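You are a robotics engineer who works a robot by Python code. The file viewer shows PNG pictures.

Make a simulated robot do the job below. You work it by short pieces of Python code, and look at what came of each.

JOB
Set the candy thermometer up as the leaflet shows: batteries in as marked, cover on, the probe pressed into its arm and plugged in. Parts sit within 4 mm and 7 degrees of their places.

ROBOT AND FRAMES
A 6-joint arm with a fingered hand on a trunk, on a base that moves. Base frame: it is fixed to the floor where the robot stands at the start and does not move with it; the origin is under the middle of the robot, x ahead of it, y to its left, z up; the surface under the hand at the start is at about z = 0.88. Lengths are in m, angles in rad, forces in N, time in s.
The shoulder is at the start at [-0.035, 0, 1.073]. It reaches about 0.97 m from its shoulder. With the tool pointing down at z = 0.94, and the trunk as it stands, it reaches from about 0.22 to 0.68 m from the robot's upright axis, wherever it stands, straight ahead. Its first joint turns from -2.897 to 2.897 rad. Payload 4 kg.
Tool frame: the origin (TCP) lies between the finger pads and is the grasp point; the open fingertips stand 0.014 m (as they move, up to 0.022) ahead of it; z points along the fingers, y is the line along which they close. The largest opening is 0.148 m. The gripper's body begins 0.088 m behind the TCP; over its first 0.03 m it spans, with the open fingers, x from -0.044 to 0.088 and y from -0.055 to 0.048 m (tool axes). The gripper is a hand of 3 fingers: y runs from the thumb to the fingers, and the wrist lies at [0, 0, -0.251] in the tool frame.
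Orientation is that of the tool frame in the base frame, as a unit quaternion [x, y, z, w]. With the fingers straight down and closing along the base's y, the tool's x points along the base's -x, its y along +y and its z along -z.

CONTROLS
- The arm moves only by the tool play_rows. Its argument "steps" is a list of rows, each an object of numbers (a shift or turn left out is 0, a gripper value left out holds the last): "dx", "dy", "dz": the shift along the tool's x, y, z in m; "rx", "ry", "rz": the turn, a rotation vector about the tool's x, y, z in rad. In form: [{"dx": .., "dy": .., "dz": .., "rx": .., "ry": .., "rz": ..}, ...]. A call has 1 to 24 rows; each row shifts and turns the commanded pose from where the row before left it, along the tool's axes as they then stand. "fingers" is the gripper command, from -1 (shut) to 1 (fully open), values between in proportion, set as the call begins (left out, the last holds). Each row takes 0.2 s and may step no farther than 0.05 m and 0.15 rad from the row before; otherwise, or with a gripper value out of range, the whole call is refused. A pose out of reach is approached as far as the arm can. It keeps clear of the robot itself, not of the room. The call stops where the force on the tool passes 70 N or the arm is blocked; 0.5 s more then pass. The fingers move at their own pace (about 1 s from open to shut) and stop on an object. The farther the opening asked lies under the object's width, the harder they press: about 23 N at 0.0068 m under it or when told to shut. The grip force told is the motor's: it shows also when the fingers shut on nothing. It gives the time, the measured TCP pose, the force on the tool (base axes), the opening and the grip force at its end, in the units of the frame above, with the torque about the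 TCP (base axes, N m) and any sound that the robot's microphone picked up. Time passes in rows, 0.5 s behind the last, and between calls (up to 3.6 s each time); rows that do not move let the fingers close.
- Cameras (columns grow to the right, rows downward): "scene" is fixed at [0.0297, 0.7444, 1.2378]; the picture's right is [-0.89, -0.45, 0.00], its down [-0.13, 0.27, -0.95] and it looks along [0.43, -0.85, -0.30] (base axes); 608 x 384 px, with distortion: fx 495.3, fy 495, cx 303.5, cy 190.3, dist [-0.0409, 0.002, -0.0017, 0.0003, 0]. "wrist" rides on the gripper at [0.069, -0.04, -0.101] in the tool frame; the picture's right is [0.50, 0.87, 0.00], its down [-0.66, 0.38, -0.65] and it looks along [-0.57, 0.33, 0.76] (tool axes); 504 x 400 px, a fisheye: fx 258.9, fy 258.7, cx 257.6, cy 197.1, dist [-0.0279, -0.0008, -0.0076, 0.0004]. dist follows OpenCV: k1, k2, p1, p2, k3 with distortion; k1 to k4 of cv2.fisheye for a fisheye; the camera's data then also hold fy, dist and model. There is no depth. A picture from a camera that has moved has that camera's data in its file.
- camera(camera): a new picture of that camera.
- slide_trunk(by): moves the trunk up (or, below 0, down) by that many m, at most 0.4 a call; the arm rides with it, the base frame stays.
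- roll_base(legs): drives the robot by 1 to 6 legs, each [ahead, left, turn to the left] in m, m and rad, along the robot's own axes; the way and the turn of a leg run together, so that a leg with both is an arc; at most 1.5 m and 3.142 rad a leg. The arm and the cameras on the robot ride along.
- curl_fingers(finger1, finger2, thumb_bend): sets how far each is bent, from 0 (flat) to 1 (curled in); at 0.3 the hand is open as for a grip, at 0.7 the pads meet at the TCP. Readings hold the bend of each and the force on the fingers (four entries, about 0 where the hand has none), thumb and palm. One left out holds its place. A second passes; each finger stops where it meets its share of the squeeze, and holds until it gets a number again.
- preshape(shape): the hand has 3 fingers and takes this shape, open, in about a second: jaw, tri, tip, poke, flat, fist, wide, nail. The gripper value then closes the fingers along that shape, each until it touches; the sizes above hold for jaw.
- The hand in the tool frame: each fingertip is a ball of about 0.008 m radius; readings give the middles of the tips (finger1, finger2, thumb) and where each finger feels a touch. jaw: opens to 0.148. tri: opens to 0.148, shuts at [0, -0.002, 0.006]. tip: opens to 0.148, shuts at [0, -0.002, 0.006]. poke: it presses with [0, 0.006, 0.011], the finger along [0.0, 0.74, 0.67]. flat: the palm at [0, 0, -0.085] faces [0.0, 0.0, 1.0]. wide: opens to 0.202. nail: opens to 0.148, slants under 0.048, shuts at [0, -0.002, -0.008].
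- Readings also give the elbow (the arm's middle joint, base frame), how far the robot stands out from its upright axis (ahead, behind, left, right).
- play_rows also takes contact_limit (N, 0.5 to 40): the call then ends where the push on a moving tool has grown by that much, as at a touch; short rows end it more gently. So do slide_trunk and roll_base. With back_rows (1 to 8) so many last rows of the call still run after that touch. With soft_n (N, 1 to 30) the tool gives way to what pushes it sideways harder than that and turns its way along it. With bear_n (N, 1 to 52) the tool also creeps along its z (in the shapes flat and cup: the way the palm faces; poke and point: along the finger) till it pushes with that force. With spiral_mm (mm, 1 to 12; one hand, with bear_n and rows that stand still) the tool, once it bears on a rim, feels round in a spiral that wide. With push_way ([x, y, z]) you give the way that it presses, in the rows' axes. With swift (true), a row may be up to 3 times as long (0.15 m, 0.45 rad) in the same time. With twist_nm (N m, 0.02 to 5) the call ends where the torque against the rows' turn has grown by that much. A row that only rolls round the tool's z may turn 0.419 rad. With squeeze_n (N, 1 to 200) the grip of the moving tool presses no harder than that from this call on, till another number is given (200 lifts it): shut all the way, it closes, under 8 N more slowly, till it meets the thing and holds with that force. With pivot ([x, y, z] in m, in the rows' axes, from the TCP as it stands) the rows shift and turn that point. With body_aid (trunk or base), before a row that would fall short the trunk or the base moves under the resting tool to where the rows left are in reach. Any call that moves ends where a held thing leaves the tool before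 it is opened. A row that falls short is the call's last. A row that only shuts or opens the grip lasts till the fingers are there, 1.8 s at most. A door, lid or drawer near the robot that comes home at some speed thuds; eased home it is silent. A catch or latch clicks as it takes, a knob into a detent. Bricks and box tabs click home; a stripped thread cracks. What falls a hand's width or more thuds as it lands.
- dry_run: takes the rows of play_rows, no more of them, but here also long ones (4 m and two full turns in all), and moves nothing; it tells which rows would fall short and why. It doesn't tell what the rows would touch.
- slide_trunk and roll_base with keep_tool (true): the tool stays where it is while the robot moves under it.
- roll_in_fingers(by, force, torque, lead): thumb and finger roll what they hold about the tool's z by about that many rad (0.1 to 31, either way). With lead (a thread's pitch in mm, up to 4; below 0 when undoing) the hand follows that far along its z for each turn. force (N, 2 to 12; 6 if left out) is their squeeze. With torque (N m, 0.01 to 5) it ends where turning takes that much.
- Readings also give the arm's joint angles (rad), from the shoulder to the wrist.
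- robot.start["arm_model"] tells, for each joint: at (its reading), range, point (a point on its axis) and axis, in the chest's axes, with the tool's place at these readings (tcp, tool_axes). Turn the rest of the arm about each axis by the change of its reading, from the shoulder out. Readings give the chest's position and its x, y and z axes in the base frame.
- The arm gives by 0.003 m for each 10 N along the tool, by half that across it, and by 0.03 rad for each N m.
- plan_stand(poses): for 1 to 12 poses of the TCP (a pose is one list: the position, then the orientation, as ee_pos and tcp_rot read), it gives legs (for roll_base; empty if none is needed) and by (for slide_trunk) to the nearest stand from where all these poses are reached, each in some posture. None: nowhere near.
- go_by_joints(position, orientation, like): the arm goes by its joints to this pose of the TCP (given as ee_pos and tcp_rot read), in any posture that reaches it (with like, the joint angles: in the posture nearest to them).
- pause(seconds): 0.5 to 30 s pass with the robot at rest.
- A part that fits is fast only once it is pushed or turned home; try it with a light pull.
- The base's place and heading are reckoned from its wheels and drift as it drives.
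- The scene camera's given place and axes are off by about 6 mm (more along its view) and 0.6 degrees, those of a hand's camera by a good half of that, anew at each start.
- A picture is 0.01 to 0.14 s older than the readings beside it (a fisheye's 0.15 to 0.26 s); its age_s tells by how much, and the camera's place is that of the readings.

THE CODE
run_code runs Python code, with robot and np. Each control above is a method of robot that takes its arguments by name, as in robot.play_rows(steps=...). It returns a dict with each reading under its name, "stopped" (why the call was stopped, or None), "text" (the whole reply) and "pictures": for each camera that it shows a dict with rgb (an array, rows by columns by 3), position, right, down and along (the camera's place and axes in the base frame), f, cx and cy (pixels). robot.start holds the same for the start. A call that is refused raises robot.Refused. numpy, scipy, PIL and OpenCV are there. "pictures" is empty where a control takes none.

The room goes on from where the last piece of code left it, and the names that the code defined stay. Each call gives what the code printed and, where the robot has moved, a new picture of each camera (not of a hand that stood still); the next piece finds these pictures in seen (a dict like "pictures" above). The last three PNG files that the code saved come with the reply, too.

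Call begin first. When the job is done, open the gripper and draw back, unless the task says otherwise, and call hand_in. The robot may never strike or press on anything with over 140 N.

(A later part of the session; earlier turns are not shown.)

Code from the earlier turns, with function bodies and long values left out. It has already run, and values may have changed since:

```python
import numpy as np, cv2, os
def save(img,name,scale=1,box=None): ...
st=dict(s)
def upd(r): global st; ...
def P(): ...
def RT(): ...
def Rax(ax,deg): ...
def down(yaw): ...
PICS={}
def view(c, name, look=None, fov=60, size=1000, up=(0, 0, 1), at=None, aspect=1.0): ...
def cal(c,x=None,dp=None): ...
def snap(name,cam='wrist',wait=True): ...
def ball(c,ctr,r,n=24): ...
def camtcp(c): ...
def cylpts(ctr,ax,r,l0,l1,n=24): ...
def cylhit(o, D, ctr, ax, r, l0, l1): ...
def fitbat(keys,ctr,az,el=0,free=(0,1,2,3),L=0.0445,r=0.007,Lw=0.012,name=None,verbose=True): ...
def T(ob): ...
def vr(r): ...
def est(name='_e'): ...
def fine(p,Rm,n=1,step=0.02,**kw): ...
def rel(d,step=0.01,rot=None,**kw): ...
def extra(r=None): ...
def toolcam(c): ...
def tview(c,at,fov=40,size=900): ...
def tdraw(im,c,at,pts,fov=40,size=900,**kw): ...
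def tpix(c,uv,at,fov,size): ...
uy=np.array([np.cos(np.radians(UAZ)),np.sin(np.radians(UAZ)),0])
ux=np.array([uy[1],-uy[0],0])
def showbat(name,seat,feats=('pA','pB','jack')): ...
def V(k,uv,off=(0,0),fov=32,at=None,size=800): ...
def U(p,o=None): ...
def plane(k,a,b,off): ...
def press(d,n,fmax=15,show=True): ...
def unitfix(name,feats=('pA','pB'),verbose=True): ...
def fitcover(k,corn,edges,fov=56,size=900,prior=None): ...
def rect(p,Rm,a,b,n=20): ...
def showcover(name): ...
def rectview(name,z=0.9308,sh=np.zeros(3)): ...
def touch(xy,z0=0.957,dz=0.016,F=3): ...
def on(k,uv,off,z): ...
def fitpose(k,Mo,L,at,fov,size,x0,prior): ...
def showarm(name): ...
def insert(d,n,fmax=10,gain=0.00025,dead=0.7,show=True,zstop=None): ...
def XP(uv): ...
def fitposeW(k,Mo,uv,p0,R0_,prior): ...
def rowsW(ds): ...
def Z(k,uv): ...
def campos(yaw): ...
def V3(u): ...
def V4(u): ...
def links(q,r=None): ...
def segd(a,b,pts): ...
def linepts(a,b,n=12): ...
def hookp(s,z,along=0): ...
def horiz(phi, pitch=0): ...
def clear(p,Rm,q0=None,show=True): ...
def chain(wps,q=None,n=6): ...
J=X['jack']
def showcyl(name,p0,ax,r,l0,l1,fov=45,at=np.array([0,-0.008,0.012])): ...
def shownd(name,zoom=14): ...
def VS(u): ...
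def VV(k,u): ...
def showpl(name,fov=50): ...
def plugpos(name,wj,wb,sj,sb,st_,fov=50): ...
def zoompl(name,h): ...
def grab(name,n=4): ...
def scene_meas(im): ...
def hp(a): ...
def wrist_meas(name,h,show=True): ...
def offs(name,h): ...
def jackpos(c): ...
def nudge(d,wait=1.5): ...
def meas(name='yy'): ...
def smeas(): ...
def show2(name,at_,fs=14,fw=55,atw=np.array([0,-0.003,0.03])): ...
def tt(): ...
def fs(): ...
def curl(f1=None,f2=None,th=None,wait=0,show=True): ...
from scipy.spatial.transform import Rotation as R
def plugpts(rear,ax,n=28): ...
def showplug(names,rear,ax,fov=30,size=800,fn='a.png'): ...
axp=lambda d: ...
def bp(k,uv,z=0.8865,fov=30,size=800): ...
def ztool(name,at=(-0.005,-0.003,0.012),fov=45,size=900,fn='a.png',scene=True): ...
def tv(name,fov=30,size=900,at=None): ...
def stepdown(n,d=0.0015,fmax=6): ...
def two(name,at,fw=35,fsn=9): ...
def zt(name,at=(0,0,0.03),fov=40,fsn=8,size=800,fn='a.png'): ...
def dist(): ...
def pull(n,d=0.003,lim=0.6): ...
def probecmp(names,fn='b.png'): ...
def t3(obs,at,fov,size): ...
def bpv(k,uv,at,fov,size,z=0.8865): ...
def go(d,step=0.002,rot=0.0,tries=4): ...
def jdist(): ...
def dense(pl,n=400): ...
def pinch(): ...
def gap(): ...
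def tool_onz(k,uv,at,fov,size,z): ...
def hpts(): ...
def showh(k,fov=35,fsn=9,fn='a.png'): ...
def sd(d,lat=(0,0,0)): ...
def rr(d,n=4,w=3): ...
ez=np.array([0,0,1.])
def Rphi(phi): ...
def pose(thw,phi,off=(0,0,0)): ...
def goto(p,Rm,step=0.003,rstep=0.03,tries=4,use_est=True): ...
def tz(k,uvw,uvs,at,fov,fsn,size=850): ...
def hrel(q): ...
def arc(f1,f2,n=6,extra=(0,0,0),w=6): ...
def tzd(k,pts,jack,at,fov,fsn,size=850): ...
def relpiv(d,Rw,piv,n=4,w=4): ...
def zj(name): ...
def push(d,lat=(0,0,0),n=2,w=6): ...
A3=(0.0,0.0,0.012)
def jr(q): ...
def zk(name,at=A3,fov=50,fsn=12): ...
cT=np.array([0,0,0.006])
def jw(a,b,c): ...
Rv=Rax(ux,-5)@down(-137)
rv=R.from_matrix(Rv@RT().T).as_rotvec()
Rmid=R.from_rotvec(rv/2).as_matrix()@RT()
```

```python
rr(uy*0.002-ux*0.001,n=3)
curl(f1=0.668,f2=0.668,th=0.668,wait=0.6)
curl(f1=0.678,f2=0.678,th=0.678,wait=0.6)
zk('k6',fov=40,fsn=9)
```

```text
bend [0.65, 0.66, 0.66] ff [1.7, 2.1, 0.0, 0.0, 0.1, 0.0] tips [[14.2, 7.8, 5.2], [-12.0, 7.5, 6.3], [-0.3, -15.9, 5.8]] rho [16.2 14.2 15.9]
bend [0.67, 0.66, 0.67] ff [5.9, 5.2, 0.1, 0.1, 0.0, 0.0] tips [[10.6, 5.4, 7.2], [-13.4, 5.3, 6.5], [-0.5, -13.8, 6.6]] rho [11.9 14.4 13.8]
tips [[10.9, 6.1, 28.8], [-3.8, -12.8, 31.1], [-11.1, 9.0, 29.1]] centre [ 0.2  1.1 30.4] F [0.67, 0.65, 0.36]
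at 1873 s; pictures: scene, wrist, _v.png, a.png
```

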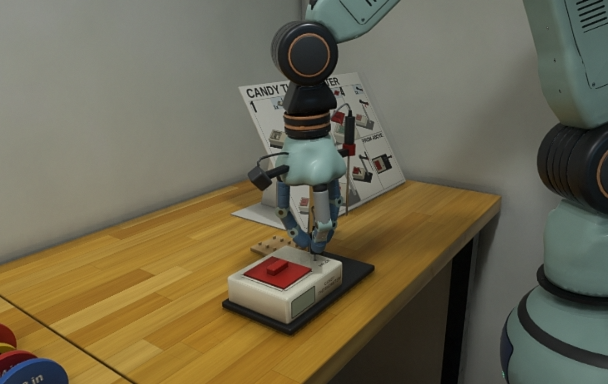

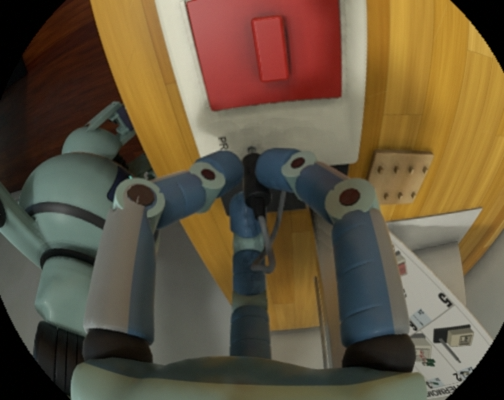

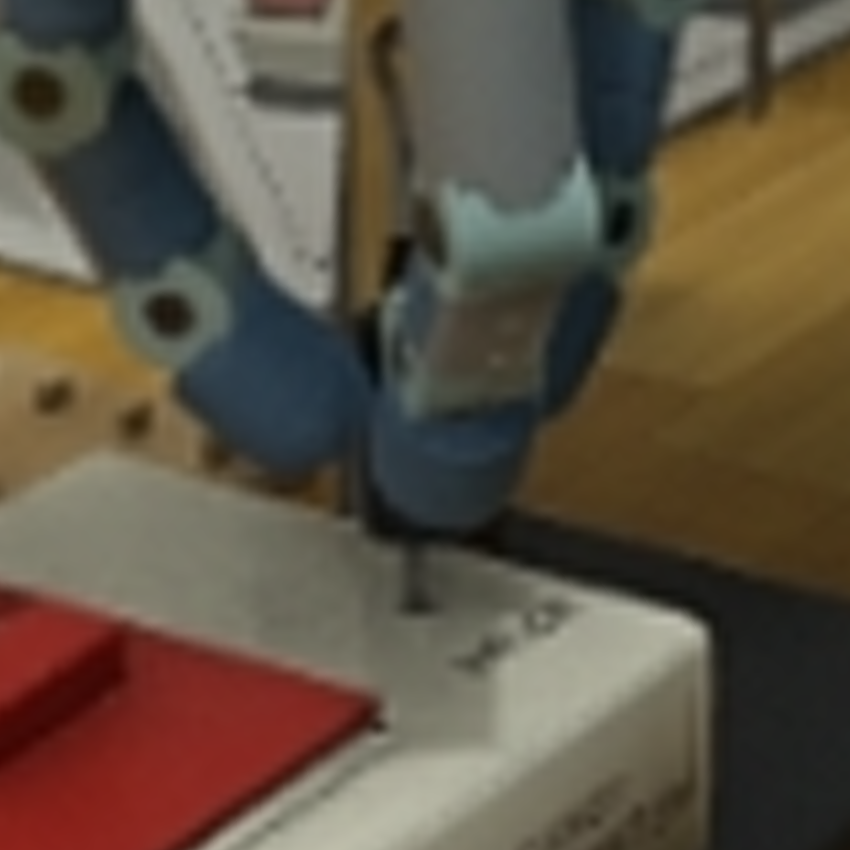

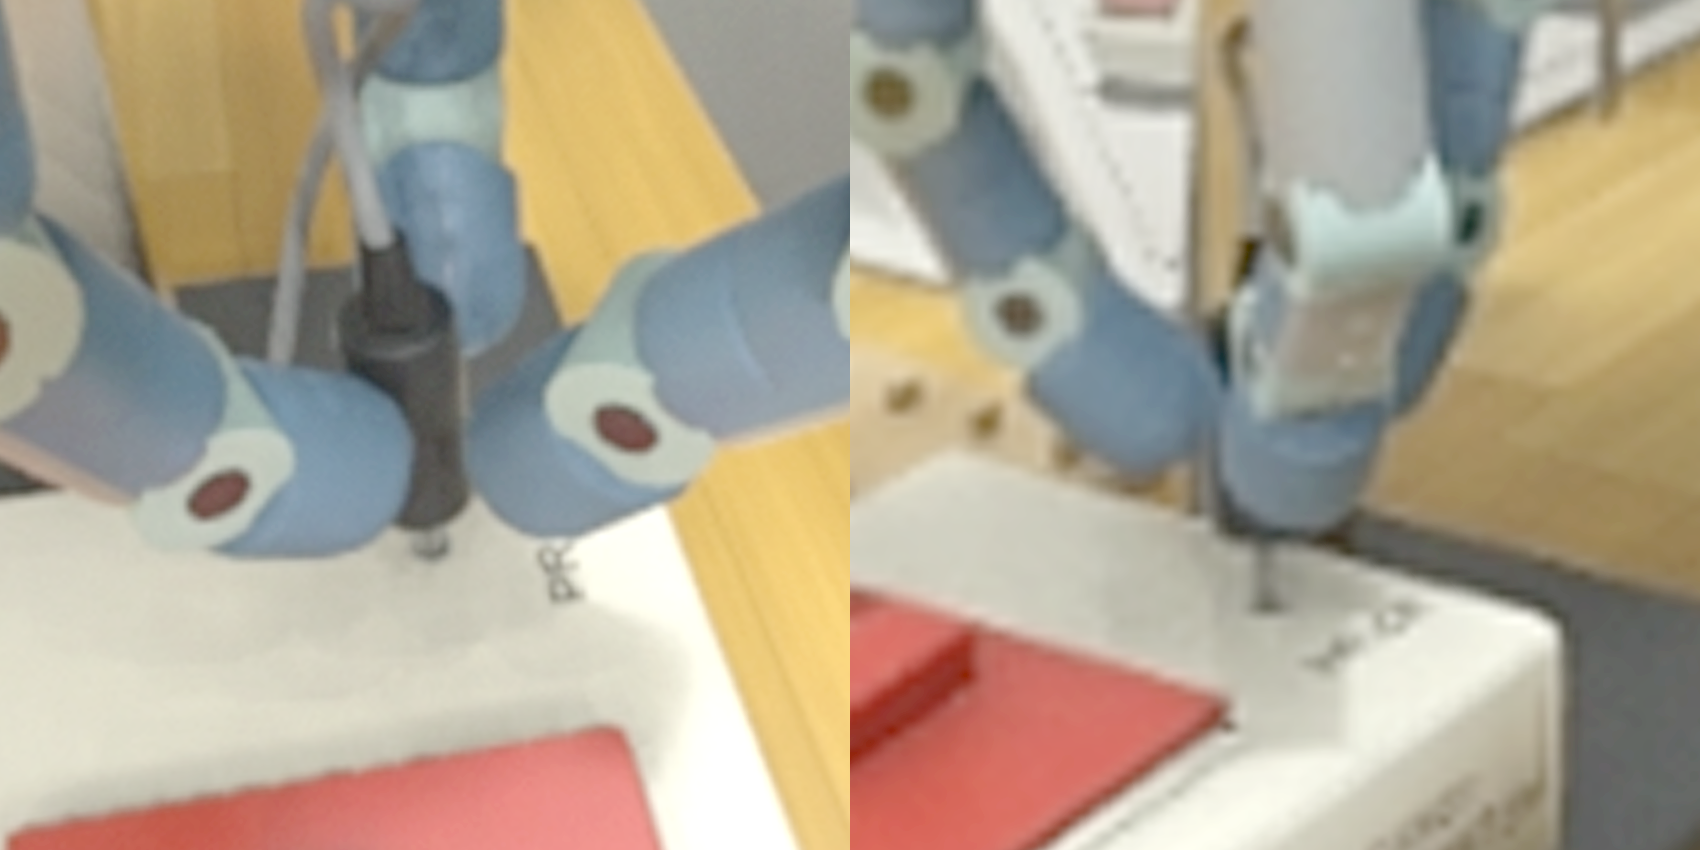

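```python
curl(f1=0.645,f2=0.645,th=0.645,wait=0.6)
zk('k7',fov=40,fsn=9)
```

```text
bend [0.64, 0.64, 0.65] ff [0.0, 0.0, 0.0, 0.1, 0.1, 0.1] tips [[17.0, 9.5, 6.5], [-16.4, 8.8, 5.7], [0.6, -18.3, 6.0]] rho [19.5 18.6 18.3]
tips [[17.9, 8.6, 29.2], [-3.0, -17.3, 32.3], [-14.1, 12.6, 29.3]] centre [ 0.   1.  30.4] F [-0.1, -0.34, -0.09]
at 1875 s; pictures: scene, wrist, _v.png, a.png
```

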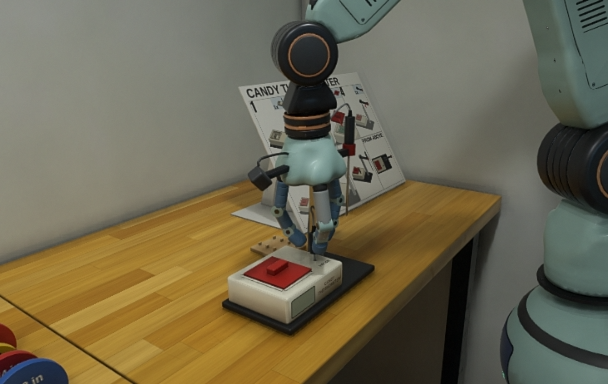

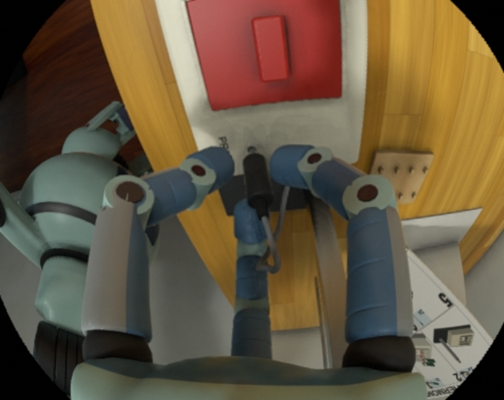

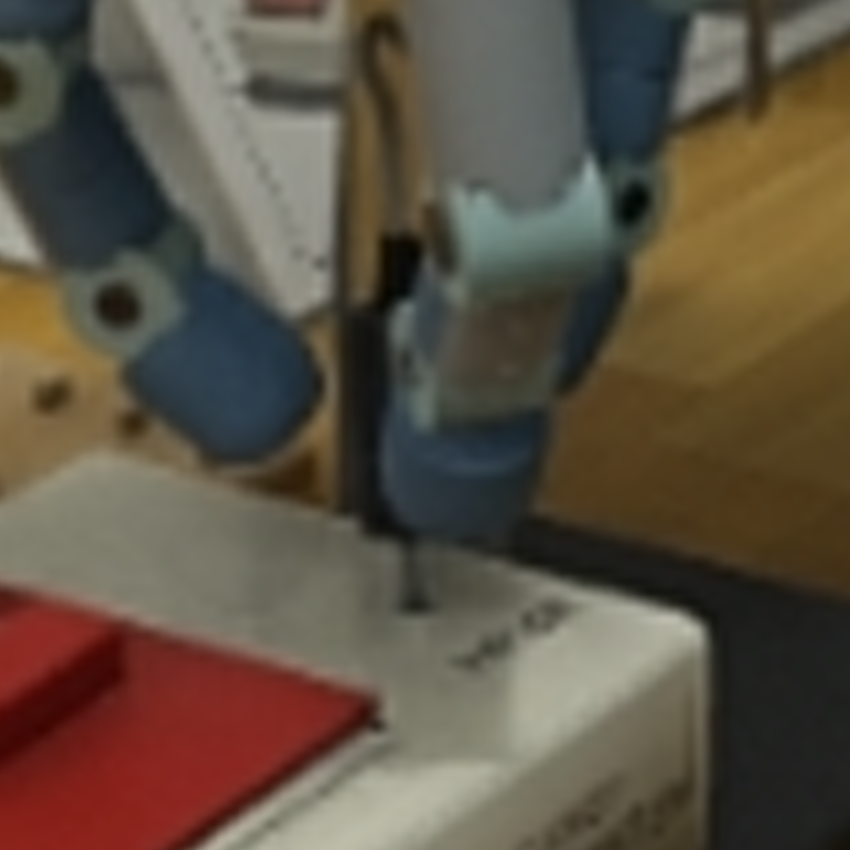

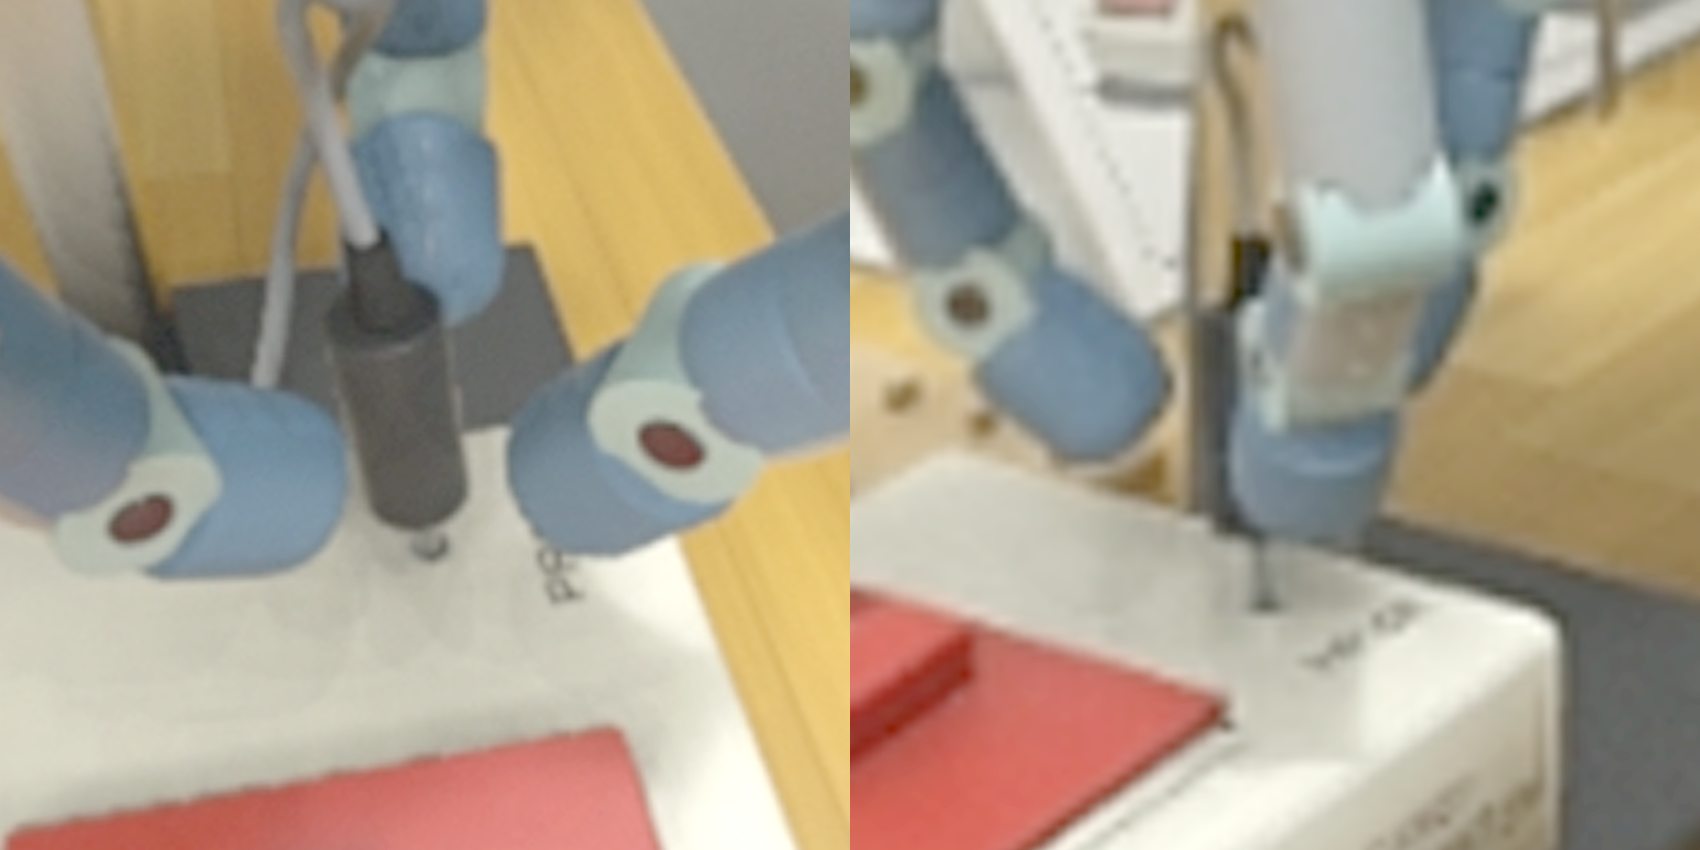

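```python
Q=tzd('k7',[((366,240),(1251,238)),((383,310),(1253,310))],((431,546),(1266,607)),A3,40,9)
ax=Q[0]-J; ax/=np.linalg.norm(ax); print('lean',np.degrees(np.arccos(ax[2])))
pc=J+ax*0.030/ax[2]; print('plug at tip level',jr(pc))
p,Rm=est(); cen=p+Rm@tt().mean(0); print('cage',jr(cen))
# the same in the tool frame, from the wrist camera only
for uv,z in [((366,240),0.006-0.0205),((383,310),0.006-0.0105)]:
    print(tool_onz('k7',uv,A3,40,850,z)*1000)
```

```text
jack px offsets [-0.35 -1.36] [3.55 0.85]
ux 5.4 uy -4.5 z 49.7 [[-0.1, 0.3], [-0.1, 0.1]]
ux 4.2 uy -3.4 z 40.4 [[0.0, -0.1], [0.0, -0.0]]
lean 8.078209486965854
plug at tip level [ 3.3 -2.7 30. ]
cage [ 0.3  1.3 30.3]
[ -0.6694   7.1105 -14.5   ]
[-0.8566  5.5752 -4.5   ]
at 1875 s; pictures: none, as the robot has not moved
```

```python
rr(ux*0.0028-uy*0.0037,n=4,w=4)
p,Rm=est(); print('cage',jr(p+Rm@tt().mean(0)))
curl(f1=0.66,f2=0.66,th=0.66,wait=0.6)
curl(f1=0.672,f2=0.672,th=0.672,wait=0.6)
zk('k8',fov=40,fsn=9)
```

```text
cage [ 3.1 -2.8 29.4]
bend [0.66, 0.66, 0.66] ff [0.1, 0.0, 0.0, 0.0, 0.1, 0.0] tips [[13.5, 8.1, 6.6], [-13.1, 6.5, 6.1], [0.1, -15.5, 5.8]] rho [15.7 14.6 15.5]
bend [0.67, 0.68, 0.68] ff [2.2, 2.0, 0.1, 0.0, 2.1, 0.1] tips [[12.1, 5.9, 5.0], [-11.0, 5.9, 4.9], [0.1, -13.9, 7.0]] rho [13.5 12.5 13.9]
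tips [[14.7, 3.1, 30.0], [0.7, -15.1, 31.8], [-8.3, 5.5, 27.8]] centre [ 2.7 -2.9 29.6] F [0.15, 0.64, 0.3]
at 1881 s; pictures: scene, wrist, _v.png, a.png
```

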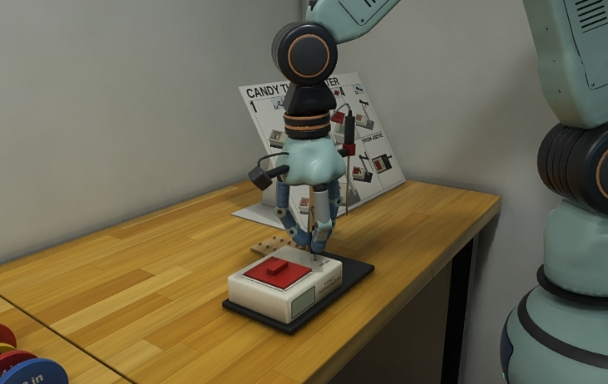

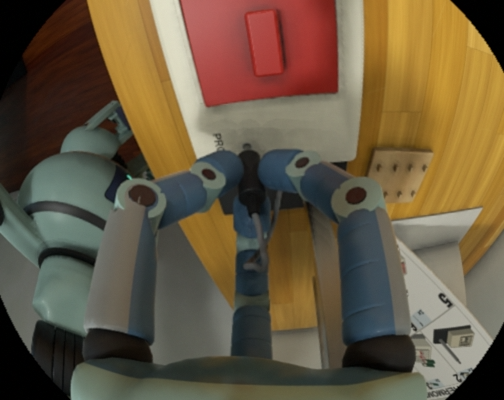

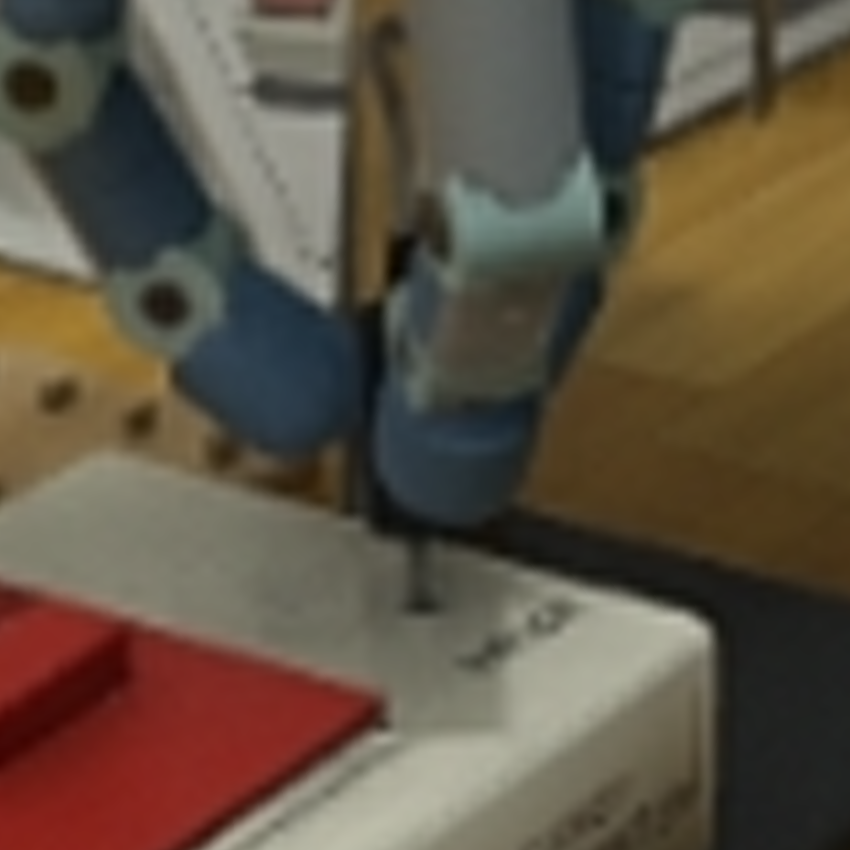

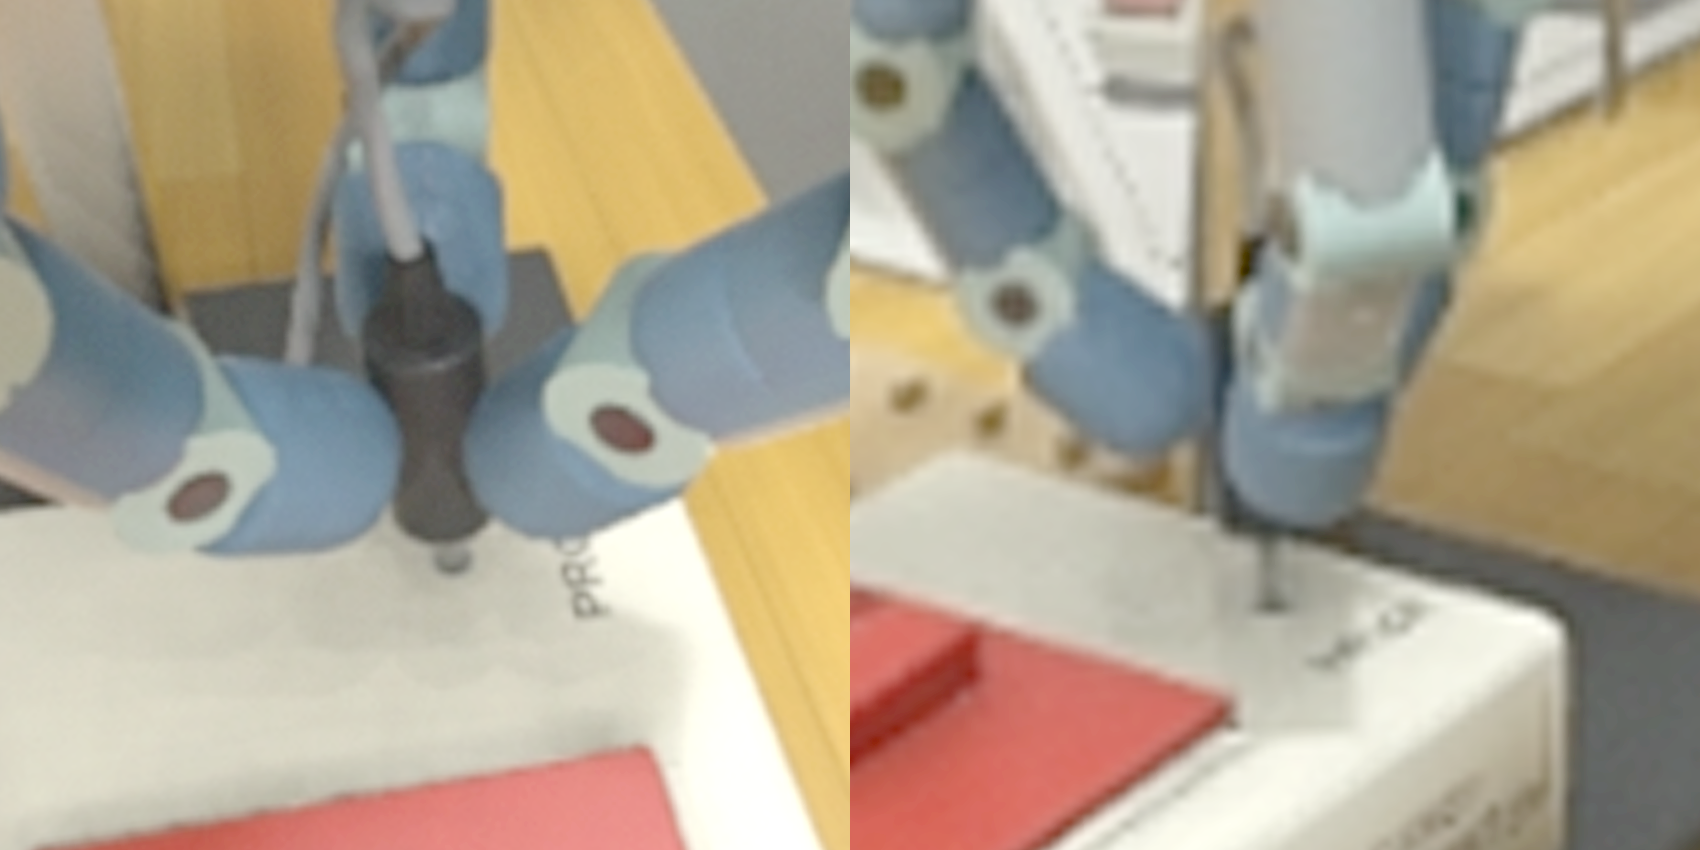

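```python
def push3(d,lat=(0,0,0),n=2,w=6):
    rows=[dict(zip(('dx','dy','dz'),map(float,RT().T@(np.array(lat)-ez*d)/n)))]*n+[{}]*w
    r=robot.play_rows(steps=rows); upd(r); F=np.array(st.get('mean force',st['ft_force']))
    extra={k:r[k] for k in r if k not in ('text','pictures','stopped','time','ee_pos','tcp_rot','ft_force','mean force','moment','gripper_width','grip_force','shape','bend','finger forces','fingertips','touch','joint angles','elbow','trunk travel left (down, up)','robot x, y, heading','stands out','chest position','chest axes')}
    p,Rm=est(); ff=st['finger forces']
    print('centre',jr(p+Rm@cT),'tips',jr(p+Rm@tt().mean(0)),'F ux %.1f uy %.1f z %.1f'%(F@ux,F@uy,F[2]),ff[0],ff[1],ff[4],r['stopped'],extra)
    return F
F=push3(0.0005,-ux*0.0026+uy*0.0026,n=5)
curl(f1=0.70,f2=0.70,th=0.70,wait=0.8); print(st['mean force'])
zk('k9',fov=40,fsn=9)
```

```text
centre [ 0.3 -1.5 29.1] tips [-0.  -0.7 29.4] F ux 0.4 uy 0.5 z 0.7 2.5 2.2 1.7 None {"joints allow a turn about the tool's z of": [1.396, -4.363]}
bend [0.69, 0.69, 0.7] ff [0.1, 0.1, 0.0, 0.0, 0.0, 0.1] tips [[6.5, 2.0, 8.6], [-8.4, -0.1, 8.3], [0.4, -8.0, 6.2]] rho [6.8 8.4 8. ]
[0.12, 0.92, 1.03]
tips [[5.7, 2.5, 26.3], [-5.0, -8.0, 27.6], [-5.9, 4.0, 28.6]] centre [ 0.2 -1.2 29.2] F [0.38, 1.33, 1.15]
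at 1886 s; pictures: scene, wrist, _v.png, a.png
```

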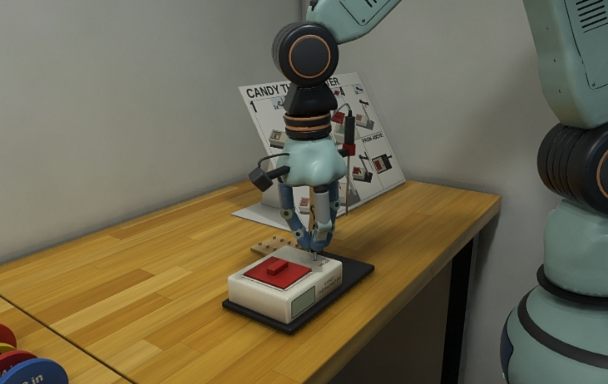

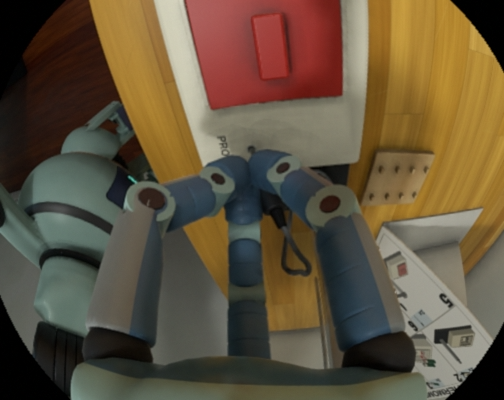

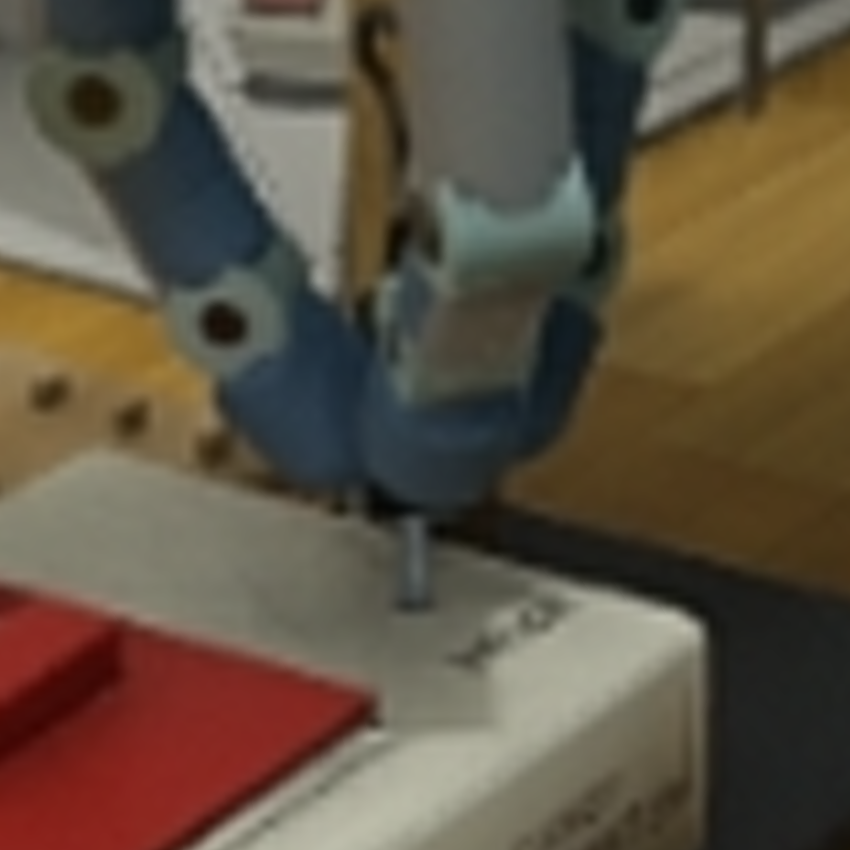

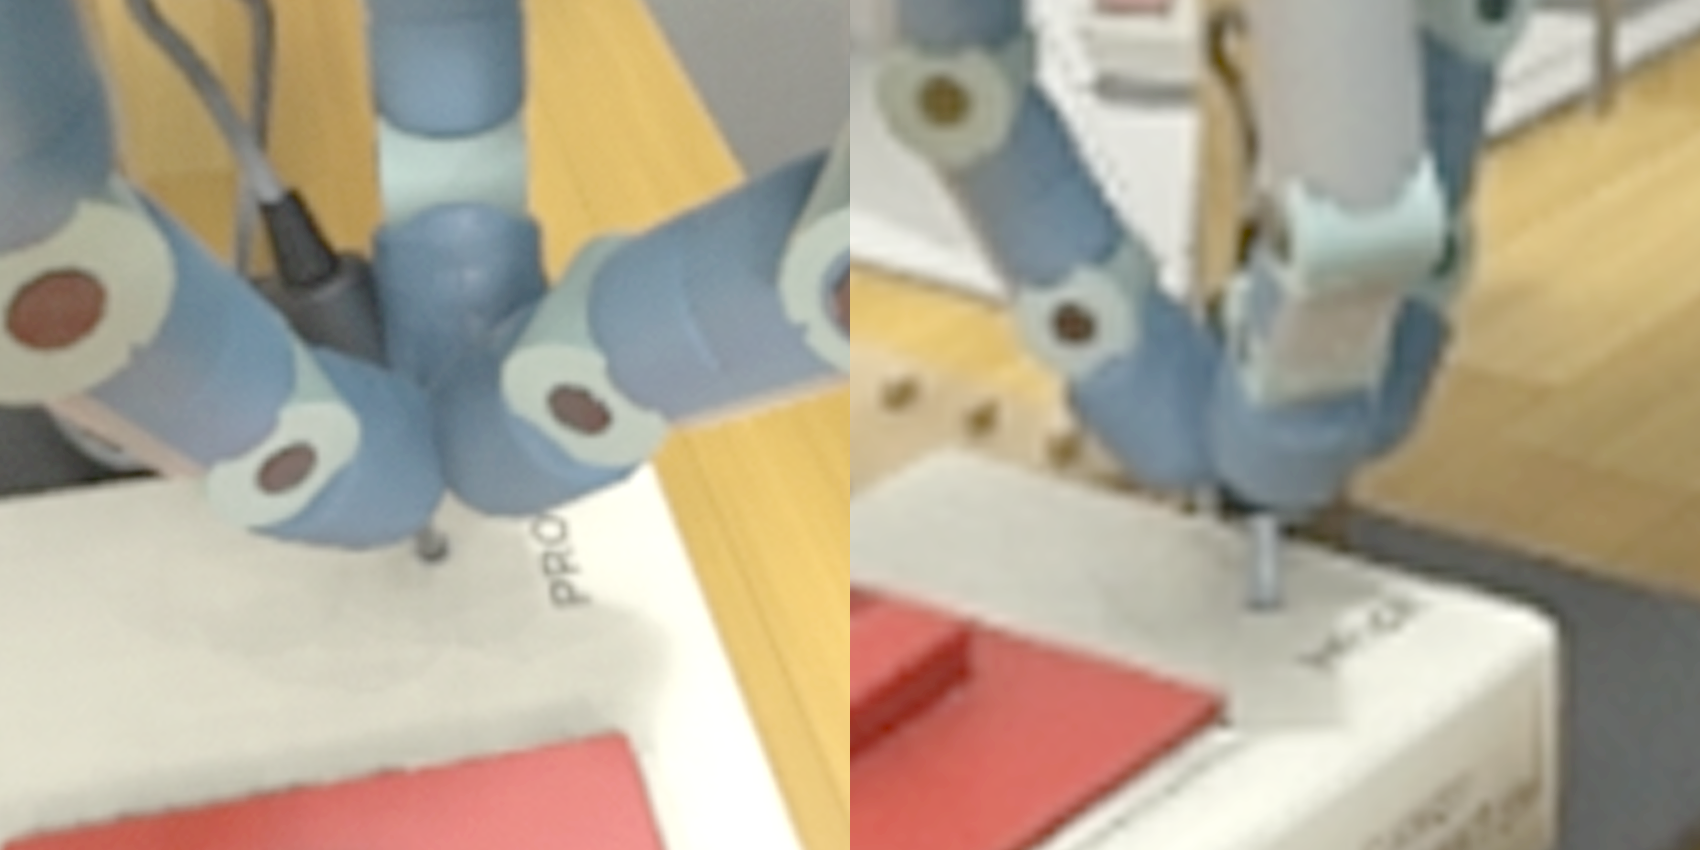

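```python
curl(f1=0.64,f2=0.64,th=0.64,wait=0.8)
zk('k10',fov=40,fsn=9)
```

```text
bend [0.64, 0.64, 0.64] ff [0.1, 0.0, 0.0, 0.0, 0.1, 0.0] tips [[15.7, 9.8, 5.7], [-15.4, 9.8, 6.3], [-0.1, -19.1, 5.7]] rho [18.5 18.3 19.1]
tips [[17.6, 5.1, 28.8], [-1.3, -19.5, 30.4], [-14.9, 10.2, 28.3]] centre [ 0.3 -1.4 29.1] F [0.09, -0.26, 0.35]
at 1888 s; pictures: scene, wrist, _v.png, a.png
```

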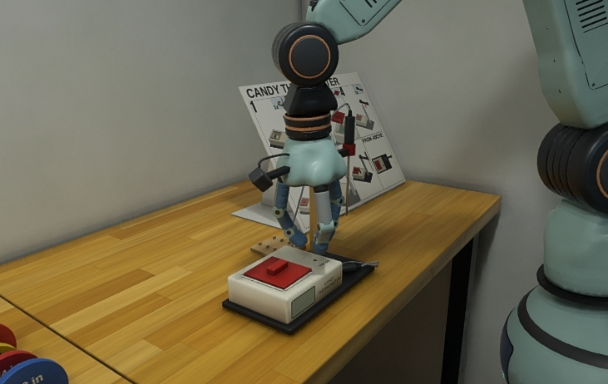

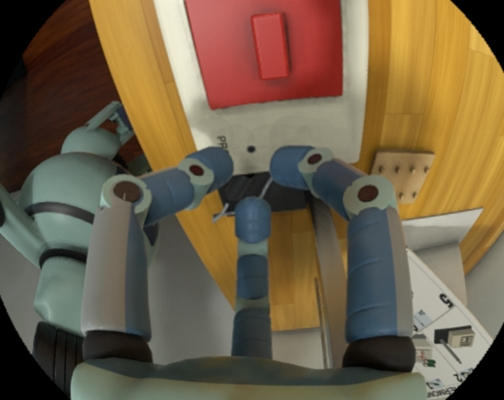

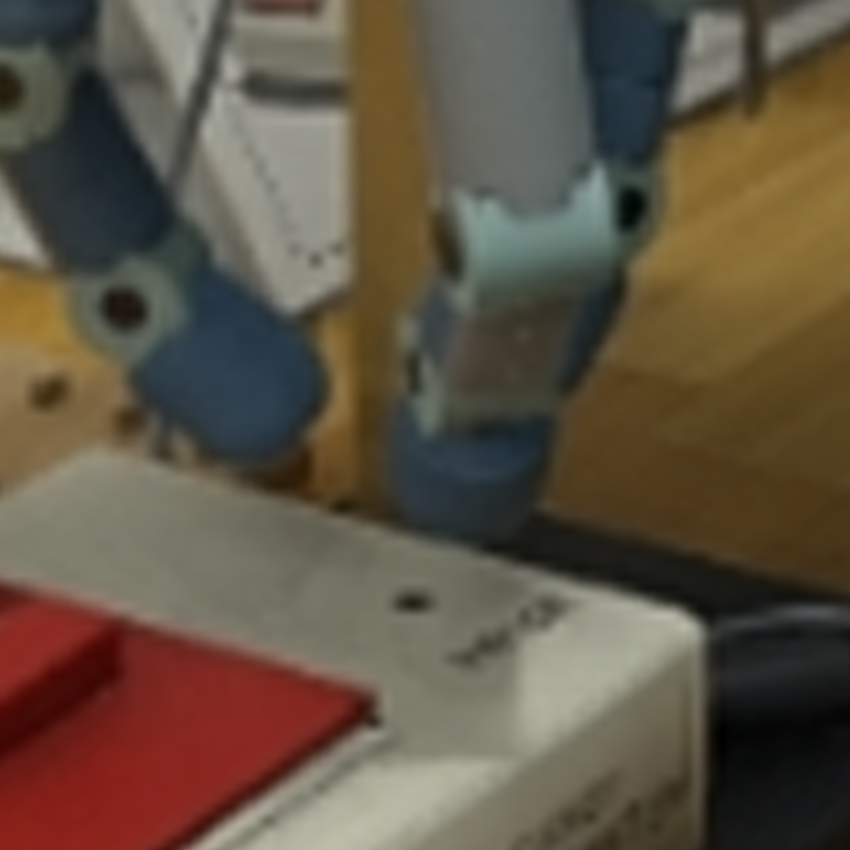

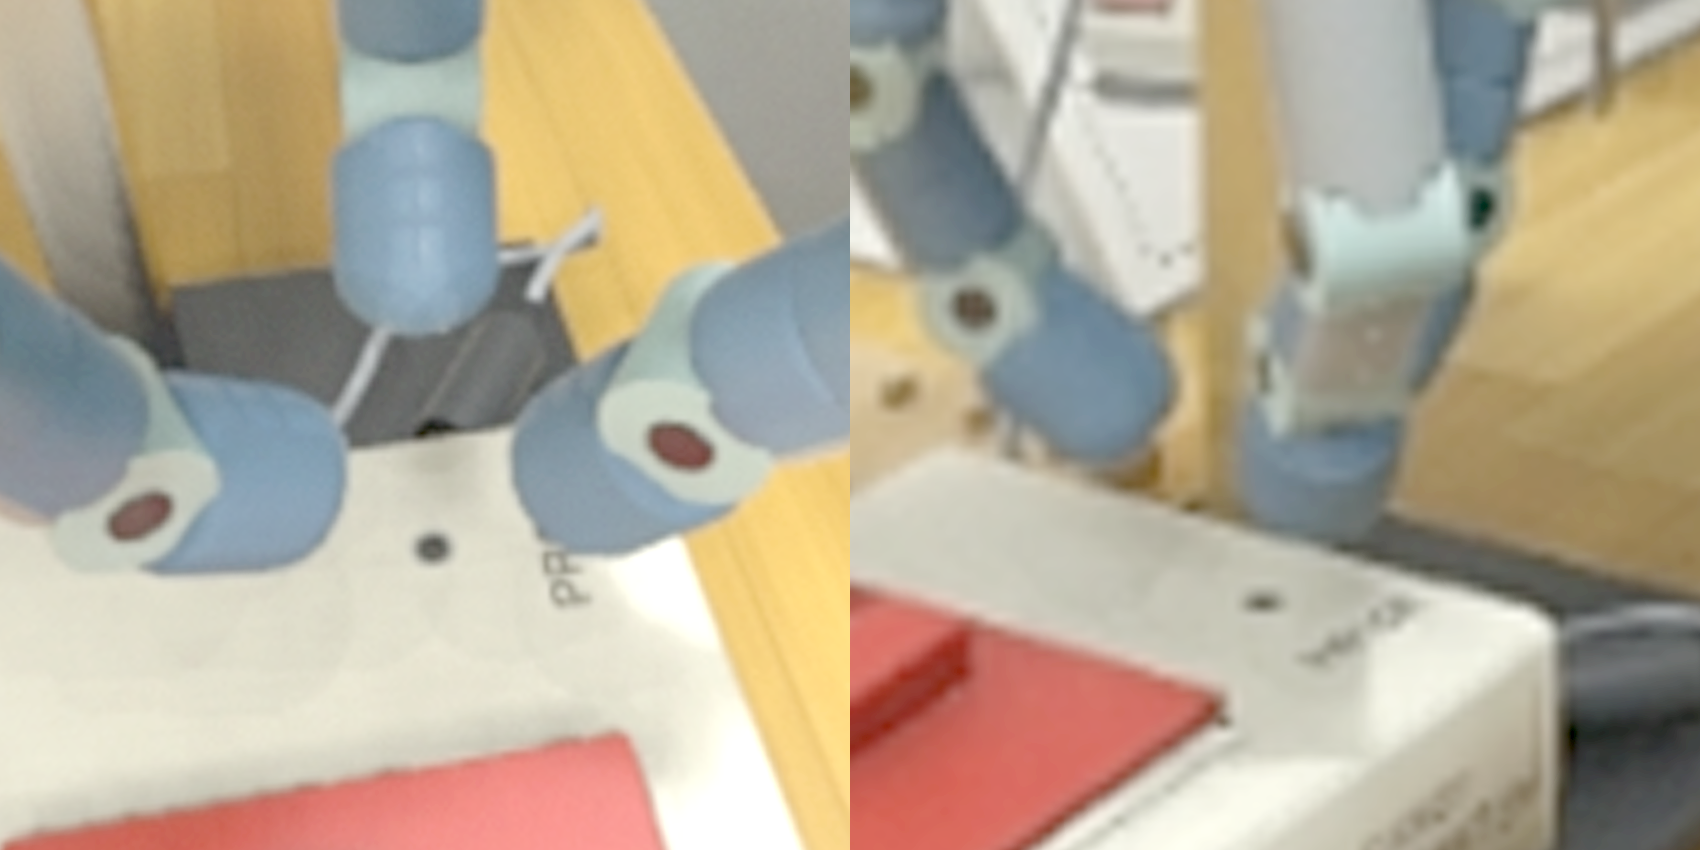

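```python
goto(P()+np.array([-0.02,0.03,0.06]),RT(),step=0.008)
snap('f0');snap('f0s','scene',wait=False)
at=np.array([0.29,0.10,0.89])
im=np.array(view(cal(PICS['f0']),None,at=at,fov=50,size=850)); im2=np.array(view(PICS['f0s'],None,at=at+[0,0,0.02],fov=20,size=850))
save(np.clip((np.hstack([im,im2])/255.)**0.7*290,0,255).astype(np.uint8),'a.png')
```

```text
est [0.2889 0.1907 1.0279] err [0.4 0.7 1.7] rot [ 0.1 -0.  -0. ] F [0.14, -0.38, 0.23] gap 32.9 [0.1, 0.0, 0.0, 0.0, 0.0, 0.0]
at 1891 s; pictures: scene, wrist, a.png
```

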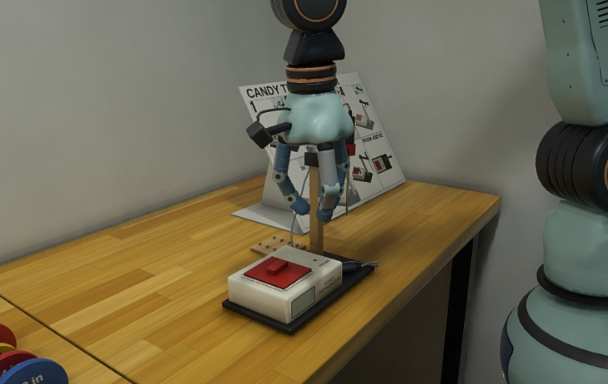

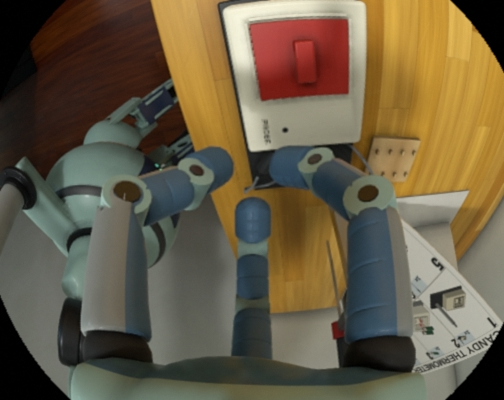

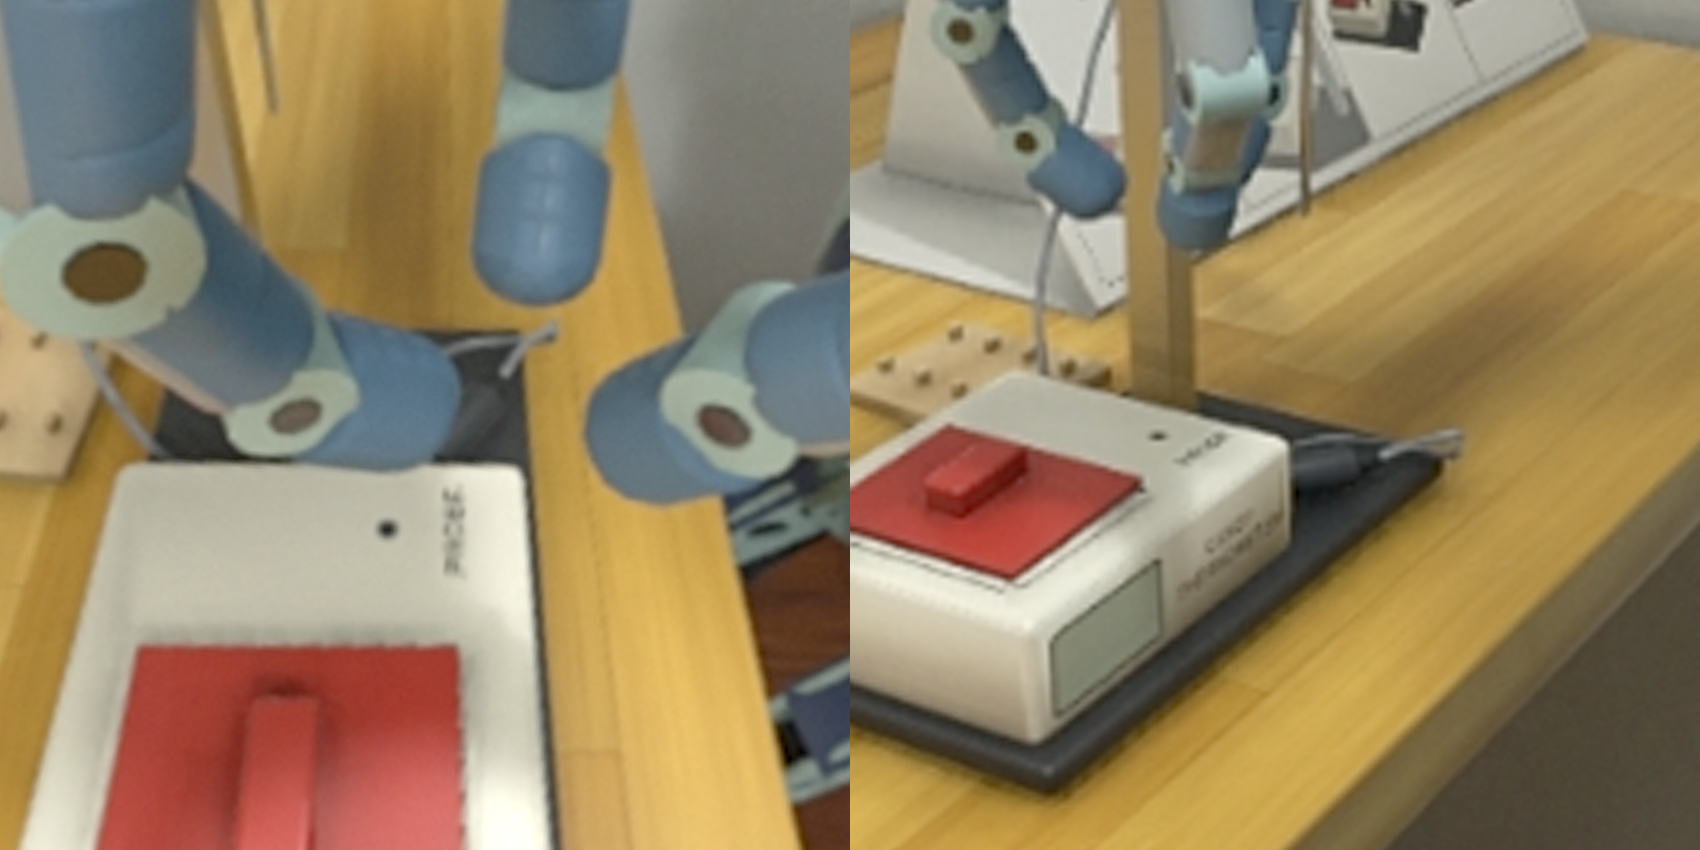

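```python
pv=np.array([0.245,0.10,0.99]); Rvw=down(-140)
chain([(np.array([0.25,0.16,1.02]),Rvw),(pv,Rvw)])
goto(np.array([0.25,0.16,1.02]),Rvw,step=0.01,rstep=0.05)
goto(pv,Rvw,step=0.01)
curl(f1=0.55,f2=0.55,th=0.55,wait=0.5)
snap('f1');snap('f1s','scene',wait=False)
at=np.array([0.285,0.10,0.895])
im=np.array(view(cal(PICS['f1']),None,at=at,fov=50,size=850)); im2=np.array(view(PICS['f1s'],None,at=at+[0,0,0.02],fov=20,size=850))
save(np.clip((np.hstack([im,im2])/255.)**0.7*290,0,255).astype(np.uint8),'a.png')
probecmp(['s0','f1s'])
```

```text
[0.25 0.16 1.02] q [-0.57 -0.18  0.    2.24 -0.11  0.93  1.51] err 0.0 elbow [ 0.01 -0.01  1.45] {'stand': [0.349, 0.35, 0.218, 0.123], 'leaf': [0.489, 0.542, 0.391, 0.325]}
[0.245 0.1   0.99 ] q [-0.38 -0.21  0.    2.37 -0.09  0.83  1.31] err 0.0 elbow [-0.01 -0.01  1.45] {'stand': [0.354, 0.346, 0.16, 0.097], 'leaf': [0.489, 0.542, 0.353, 0.284]}
est [0.2488 0.1598 1.0177] err [-1.2 -0.2 -2.3] rot [-0.  -0.2 -0.3] F [-0.2, -0.27, -0.05] gap 32.9 [0.0, 0.0, 0.0, 0.0, 0.0, 0.0]
est [0.2469 0.1016 0.991 ] err [1.9 1.6 1. ] rot [ 0.  -0.1  0.2] F [-0.07, 0.48, -0.49] gap 32.9 [0.0, 0.0, 0.1, 0.0, 0.0, 0.0]
bend [0.55, 0.55, 0.55] ff [0.1, 0.0, 0.0, 0.1, 0.0, 0.0] tips [[31.1, 18.0, 6.4], [-31.0, 18.4, 5.7], [-0.5, -36.2, 6.3]] rho [35.9 36.  36.2]
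at 1898 s; pictures: scene, wrist, a.png, b.png
```

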